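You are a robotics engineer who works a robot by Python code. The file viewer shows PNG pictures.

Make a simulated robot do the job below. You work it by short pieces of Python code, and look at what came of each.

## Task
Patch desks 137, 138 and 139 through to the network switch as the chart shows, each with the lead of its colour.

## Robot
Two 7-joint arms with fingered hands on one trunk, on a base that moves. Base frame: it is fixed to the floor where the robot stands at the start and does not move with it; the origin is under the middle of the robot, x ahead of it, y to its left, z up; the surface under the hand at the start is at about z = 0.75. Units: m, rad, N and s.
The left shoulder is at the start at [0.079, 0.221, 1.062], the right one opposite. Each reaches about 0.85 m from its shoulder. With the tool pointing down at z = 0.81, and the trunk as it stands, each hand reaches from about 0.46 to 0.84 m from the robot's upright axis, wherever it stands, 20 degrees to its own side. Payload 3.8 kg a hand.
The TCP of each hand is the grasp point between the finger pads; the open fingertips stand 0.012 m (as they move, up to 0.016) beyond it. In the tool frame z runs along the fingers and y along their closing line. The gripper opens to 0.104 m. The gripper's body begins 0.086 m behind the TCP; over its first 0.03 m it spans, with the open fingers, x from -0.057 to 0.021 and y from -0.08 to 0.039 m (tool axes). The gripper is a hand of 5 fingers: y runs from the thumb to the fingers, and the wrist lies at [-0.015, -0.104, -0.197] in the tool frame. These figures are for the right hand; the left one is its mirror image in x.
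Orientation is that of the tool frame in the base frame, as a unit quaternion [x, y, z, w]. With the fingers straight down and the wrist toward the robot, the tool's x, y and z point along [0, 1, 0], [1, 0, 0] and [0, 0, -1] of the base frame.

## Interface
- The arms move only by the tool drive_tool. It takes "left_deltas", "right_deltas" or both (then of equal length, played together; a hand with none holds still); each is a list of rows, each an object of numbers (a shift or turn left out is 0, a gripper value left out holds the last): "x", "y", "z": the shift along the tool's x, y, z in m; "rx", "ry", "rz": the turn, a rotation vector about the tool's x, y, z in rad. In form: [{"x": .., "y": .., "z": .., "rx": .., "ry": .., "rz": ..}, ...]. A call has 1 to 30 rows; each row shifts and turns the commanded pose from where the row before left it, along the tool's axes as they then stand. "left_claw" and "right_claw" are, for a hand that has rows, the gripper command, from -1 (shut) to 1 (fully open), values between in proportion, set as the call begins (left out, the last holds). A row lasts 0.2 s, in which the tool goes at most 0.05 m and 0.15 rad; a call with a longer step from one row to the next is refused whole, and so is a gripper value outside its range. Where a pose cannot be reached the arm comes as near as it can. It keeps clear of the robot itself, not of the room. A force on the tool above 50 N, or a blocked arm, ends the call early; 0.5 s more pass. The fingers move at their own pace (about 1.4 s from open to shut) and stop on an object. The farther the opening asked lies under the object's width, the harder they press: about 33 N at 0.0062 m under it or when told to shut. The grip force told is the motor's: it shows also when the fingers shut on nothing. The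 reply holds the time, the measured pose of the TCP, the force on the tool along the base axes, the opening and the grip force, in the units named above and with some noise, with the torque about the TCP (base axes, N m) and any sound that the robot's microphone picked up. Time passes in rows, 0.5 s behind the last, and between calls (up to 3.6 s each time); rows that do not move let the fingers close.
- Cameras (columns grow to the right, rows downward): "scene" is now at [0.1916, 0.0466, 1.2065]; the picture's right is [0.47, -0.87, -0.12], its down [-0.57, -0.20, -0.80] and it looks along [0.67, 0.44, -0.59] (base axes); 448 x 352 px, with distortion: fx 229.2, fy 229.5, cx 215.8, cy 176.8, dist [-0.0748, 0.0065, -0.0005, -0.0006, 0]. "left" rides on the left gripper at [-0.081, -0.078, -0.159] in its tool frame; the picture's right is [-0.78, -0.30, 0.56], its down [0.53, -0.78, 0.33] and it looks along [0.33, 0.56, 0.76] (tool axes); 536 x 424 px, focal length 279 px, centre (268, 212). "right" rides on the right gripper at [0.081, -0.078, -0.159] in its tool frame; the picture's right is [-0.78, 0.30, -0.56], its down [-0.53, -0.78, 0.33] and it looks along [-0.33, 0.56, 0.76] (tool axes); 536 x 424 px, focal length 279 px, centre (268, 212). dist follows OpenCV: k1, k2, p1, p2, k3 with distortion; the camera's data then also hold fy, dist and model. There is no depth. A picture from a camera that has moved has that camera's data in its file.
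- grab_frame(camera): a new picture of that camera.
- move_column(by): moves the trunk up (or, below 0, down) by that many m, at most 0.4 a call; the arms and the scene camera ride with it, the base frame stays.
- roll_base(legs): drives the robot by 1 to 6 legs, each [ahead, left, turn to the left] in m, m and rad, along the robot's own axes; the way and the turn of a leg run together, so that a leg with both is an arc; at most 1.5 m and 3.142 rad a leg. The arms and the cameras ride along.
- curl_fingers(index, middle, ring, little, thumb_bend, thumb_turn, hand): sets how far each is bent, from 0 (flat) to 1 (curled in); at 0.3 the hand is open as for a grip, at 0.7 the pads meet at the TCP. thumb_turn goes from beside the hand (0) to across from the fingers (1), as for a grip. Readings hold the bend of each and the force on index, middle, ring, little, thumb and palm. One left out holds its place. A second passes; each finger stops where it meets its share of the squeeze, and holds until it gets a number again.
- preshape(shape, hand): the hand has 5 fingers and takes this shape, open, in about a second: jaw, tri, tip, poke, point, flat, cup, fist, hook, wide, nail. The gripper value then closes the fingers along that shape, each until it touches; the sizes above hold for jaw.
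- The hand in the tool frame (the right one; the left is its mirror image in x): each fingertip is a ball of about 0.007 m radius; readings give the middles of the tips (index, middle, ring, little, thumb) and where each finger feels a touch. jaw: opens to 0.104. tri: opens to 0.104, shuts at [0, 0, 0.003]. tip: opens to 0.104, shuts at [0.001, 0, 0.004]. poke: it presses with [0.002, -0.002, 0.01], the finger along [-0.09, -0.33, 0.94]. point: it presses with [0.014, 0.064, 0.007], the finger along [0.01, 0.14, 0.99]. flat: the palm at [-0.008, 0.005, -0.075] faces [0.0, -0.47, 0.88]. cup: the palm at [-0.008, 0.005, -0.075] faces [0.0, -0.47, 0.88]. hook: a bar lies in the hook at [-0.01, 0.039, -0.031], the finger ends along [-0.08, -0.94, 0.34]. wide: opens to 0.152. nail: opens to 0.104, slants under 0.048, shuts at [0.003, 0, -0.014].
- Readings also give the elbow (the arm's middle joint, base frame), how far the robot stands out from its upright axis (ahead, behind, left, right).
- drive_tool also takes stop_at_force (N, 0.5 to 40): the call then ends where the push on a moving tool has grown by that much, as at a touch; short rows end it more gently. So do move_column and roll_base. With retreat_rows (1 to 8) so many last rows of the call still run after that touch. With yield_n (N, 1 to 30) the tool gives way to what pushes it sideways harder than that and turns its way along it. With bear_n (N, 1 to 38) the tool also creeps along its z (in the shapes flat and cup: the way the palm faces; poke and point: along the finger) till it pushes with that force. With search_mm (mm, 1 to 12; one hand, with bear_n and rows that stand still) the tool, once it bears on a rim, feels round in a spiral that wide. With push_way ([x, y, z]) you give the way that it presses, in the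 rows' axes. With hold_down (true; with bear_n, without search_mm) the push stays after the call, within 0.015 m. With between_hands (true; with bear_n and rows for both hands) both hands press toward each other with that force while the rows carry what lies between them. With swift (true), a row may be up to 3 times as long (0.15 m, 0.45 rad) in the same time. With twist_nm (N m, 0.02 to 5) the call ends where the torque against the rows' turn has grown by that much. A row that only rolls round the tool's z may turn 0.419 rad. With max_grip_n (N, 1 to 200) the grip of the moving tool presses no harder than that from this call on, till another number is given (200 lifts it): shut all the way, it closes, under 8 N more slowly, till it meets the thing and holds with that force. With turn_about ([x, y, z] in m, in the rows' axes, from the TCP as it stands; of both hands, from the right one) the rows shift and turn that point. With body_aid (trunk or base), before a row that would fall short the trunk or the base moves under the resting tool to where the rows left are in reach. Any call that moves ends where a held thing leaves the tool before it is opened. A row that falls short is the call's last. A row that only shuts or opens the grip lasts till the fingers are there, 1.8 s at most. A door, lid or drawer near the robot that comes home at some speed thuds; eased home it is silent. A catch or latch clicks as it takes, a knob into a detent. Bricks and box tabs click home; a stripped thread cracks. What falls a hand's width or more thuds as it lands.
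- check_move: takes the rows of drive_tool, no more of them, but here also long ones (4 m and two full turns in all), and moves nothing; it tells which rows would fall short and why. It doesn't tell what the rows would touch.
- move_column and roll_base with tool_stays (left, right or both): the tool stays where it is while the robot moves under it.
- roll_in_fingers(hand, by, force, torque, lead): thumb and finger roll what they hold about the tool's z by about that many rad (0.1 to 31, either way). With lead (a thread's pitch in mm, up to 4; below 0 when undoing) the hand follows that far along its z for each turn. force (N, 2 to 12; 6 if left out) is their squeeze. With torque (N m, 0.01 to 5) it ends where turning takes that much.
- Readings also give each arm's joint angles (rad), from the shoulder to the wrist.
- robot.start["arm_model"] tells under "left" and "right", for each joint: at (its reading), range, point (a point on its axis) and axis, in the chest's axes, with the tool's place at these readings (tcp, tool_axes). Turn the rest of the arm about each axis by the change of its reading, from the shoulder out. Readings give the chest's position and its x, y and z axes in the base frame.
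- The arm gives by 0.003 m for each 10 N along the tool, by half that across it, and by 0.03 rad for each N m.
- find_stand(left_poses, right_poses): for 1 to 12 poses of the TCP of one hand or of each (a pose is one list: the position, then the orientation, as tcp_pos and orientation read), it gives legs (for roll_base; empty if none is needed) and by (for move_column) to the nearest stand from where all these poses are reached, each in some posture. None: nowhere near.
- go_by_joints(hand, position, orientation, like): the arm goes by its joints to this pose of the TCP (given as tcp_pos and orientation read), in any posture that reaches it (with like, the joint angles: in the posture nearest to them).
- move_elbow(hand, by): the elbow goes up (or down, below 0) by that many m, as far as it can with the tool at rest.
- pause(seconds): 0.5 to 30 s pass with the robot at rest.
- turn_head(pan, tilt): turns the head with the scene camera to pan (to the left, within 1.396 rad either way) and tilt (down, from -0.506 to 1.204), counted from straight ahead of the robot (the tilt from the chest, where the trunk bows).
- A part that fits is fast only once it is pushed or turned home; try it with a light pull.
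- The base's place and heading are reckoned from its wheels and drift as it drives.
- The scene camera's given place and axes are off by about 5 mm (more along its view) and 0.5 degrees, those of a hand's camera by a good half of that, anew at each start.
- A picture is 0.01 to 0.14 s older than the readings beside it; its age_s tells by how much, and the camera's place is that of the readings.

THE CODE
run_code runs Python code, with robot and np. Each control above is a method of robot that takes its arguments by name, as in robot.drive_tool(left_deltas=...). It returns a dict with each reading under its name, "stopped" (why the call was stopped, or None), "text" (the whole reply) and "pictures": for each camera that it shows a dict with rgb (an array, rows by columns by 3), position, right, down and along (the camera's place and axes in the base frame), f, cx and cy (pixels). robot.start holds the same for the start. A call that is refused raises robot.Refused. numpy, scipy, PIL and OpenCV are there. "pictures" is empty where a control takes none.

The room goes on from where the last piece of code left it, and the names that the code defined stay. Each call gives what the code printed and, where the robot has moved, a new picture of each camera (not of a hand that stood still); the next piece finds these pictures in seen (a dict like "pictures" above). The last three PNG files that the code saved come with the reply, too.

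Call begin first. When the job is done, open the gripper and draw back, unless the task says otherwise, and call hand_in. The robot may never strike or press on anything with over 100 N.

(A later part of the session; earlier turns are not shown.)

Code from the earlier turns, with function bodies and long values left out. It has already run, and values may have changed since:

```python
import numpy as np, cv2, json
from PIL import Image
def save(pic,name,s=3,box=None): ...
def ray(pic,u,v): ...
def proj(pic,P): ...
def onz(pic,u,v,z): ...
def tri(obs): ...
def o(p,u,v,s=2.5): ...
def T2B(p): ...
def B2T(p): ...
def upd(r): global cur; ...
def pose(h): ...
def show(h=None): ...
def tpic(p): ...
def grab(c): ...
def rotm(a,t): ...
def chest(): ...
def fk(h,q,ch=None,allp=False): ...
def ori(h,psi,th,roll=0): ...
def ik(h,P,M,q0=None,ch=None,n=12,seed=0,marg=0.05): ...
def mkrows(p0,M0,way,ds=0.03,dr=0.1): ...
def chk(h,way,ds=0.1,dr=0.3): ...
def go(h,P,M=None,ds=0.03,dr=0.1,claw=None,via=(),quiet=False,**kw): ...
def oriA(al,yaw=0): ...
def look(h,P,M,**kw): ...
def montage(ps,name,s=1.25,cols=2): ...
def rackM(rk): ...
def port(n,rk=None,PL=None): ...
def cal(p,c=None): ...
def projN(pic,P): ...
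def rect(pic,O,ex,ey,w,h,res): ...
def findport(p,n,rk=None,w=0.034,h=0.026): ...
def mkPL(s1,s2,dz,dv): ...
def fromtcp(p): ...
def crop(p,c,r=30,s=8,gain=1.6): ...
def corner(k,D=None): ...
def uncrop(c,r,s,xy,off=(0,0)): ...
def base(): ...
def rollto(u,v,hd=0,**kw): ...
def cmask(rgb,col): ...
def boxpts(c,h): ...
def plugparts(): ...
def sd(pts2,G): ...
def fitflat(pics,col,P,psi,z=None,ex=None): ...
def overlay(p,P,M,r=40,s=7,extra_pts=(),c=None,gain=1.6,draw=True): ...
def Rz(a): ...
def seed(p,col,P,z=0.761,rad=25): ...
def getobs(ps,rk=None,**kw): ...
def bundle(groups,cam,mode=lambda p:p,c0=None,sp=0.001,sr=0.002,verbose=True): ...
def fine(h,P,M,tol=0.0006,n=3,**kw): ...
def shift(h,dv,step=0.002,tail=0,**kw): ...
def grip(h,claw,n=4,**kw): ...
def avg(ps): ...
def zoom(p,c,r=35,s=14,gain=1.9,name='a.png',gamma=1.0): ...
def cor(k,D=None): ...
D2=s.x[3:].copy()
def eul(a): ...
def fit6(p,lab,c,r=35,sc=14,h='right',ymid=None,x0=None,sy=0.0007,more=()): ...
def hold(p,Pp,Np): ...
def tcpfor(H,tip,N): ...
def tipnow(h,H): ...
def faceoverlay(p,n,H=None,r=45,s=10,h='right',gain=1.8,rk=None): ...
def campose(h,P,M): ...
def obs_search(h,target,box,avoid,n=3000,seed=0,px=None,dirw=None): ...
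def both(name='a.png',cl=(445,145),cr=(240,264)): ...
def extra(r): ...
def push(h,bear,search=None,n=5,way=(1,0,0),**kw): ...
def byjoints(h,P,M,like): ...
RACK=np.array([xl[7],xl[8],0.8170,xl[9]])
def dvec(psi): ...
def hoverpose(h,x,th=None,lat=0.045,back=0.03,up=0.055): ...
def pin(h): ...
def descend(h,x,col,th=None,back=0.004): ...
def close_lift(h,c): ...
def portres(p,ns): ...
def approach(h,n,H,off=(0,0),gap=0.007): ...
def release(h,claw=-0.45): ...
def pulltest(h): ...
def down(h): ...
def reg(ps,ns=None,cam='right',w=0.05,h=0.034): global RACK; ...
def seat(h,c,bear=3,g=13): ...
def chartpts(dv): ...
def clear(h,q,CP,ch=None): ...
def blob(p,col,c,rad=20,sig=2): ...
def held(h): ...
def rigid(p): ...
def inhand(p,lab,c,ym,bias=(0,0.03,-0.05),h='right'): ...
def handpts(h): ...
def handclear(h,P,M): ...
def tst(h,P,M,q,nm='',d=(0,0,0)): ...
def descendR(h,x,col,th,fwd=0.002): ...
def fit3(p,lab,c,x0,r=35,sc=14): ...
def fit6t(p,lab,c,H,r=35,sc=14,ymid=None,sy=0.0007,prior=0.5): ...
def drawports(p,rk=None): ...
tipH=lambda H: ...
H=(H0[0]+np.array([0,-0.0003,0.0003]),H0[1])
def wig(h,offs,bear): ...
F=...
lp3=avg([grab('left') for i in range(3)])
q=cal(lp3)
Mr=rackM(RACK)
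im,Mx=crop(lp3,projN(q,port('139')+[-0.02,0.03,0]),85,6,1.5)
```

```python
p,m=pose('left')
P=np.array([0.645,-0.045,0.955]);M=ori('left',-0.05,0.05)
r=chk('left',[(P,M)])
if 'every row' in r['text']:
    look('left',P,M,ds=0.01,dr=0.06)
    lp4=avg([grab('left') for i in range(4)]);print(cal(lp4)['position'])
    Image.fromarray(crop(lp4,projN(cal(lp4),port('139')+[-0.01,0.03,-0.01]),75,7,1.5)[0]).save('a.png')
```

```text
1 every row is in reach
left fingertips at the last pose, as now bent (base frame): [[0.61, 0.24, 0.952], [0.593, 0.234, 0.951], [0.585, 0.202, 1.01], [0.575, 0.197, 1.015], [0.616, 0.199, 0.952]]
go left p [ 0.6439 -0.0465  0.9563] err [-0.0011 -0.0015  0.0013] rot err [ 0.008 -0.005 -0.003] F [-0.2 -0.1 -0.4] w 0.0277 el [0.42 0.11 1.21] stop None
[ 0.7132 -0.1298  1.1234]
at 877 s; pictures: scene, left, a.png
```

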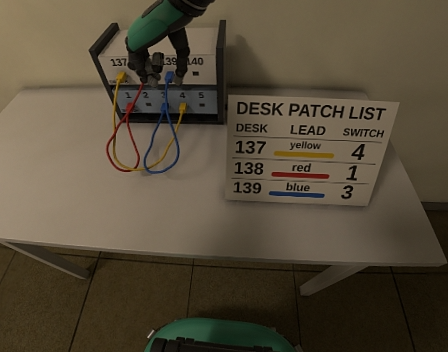

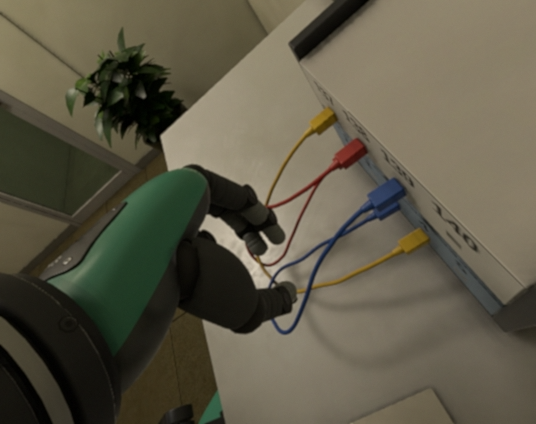

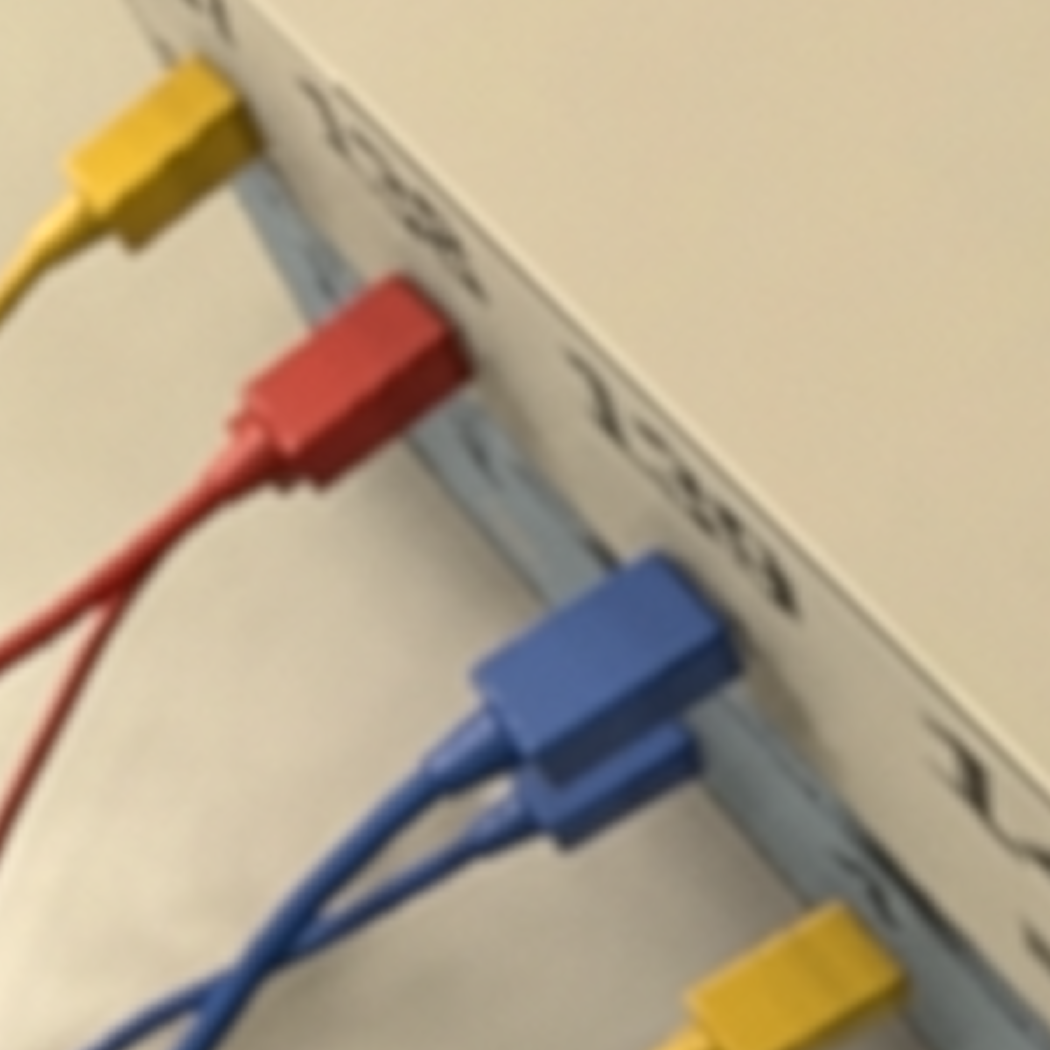

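```python
way=[(np.array([0.61,-0.02,1.02]),ori('left',-0.4,0.15)),(np.array([0.59,0.10,1.08]),ori('left',-1.0,0.15)),(np.array([0.59,0.26,1.10]),ori('left',-1.3,0.15))]
r=chk('left',way)
if 'every row' in r['text']:
    go('left',*way[-1],via=way[:-1],ds=0.02)
    r=upd(robot.drive_tool(left_deltas=[{}]*6,right_deltas=[{}]*6,left_claw=1,right_claw=1))
    rollto(0.04,-0.05,0)
    upd(robot.turn_head(pan=-0.1,tilt=0.5));upd(robot.pause(seconds=3))
    sc=avg([grab('scene') for i in range(5)])
    save(sc,'b.png',s=2.5)
    cc=projN(sc,port('3')+[0,0,0.03]);Image.fromarray(crop(sc,cc,62,8,1.7)[0]).save('a.png')
    show('left');show('right')
```

```text
7 every row is in reach
left fingertips at the last pose, as now bent (base frame): [[0.458, 0.483, 1.097], [0.447, 0.497, 1.094], [0.411, 0.499, 1.151], [0.403, 0.508, 1.155], [0.421, 0.464, 1.096]]
go left p [0.5937 0.2613 1.0989] err [ 0.0037  0.0013 -0.0011] rot err [-0.004  0.001 -0.007] F [ 0.1 -0.1  0.5] w 0.0277 el [0.22 0.33 1.1 ] stop None
base [ 0.0395 -0.0567  0.004 ] None
left p [0.5344 0.3857 1.0993] x [-0.265  0.952 -0.152] z [ 0.037 -0.147 -0.988] F [-1.1 -0.6 -1.1] w 0.0957 g 0.1 ff [0.1, 0.1, 0.0, 0.1, 0.0, 0.0]
   q [2.632, 1.47, -1.747, 1.721, -1.599, 1.557, -2.587] elbow [0.158 0.453 1.097]
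   stopped: None t 894.1
right p [ 0.5526 -0.5293  1.0981] x [0.354 0.93  0.097] z [ 0.036  0.091 -0.995] F [-1.2 -0.5  0. ] w 0.0951 g 0.0 ff [0.0, 0.1, 0.1, 0.1, 0.0, 0.0]
   q [2.094, 1.415, -1.182, 1.632, -1.765, 1.634, -2.594] elbow [ 0.185 -0.56   1.091]
   stopped: None t 894.1
at 894 s; pictures: scene, right, left, b.png, a.png
```

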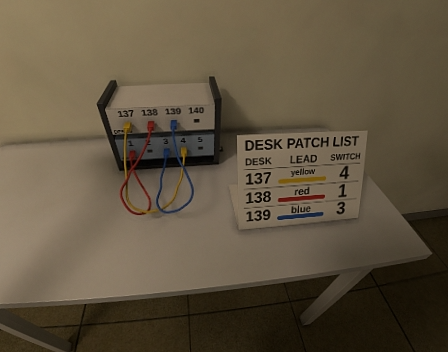

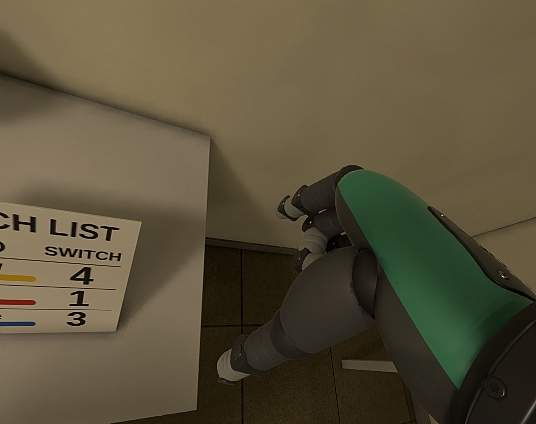

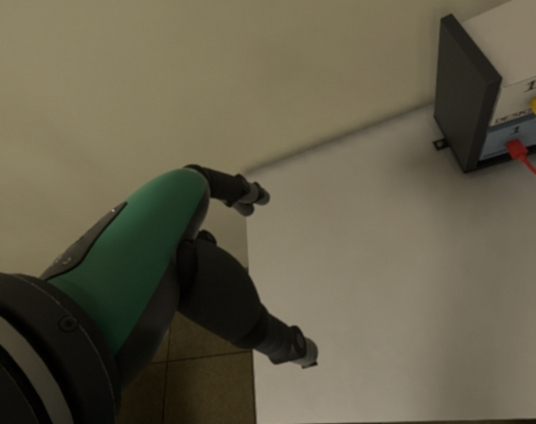

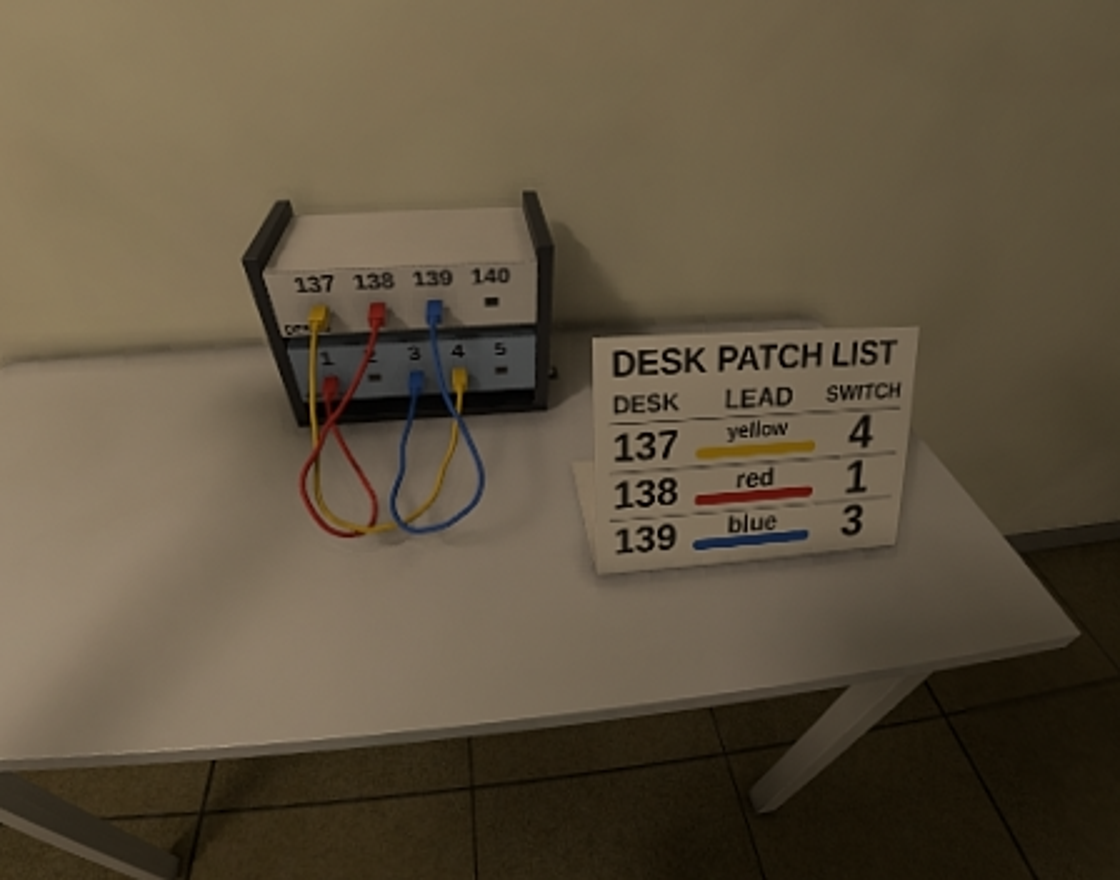

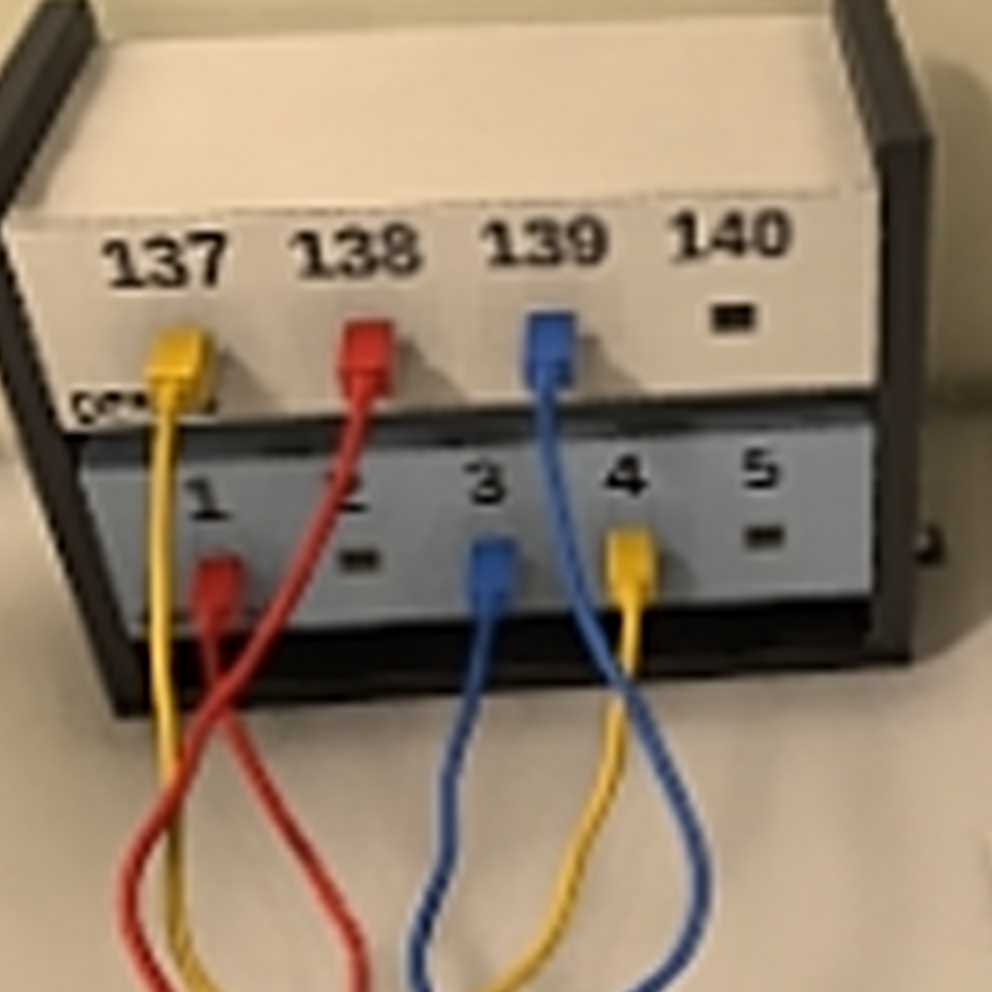

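Request:
hand_in()

```text
Handed in.
```

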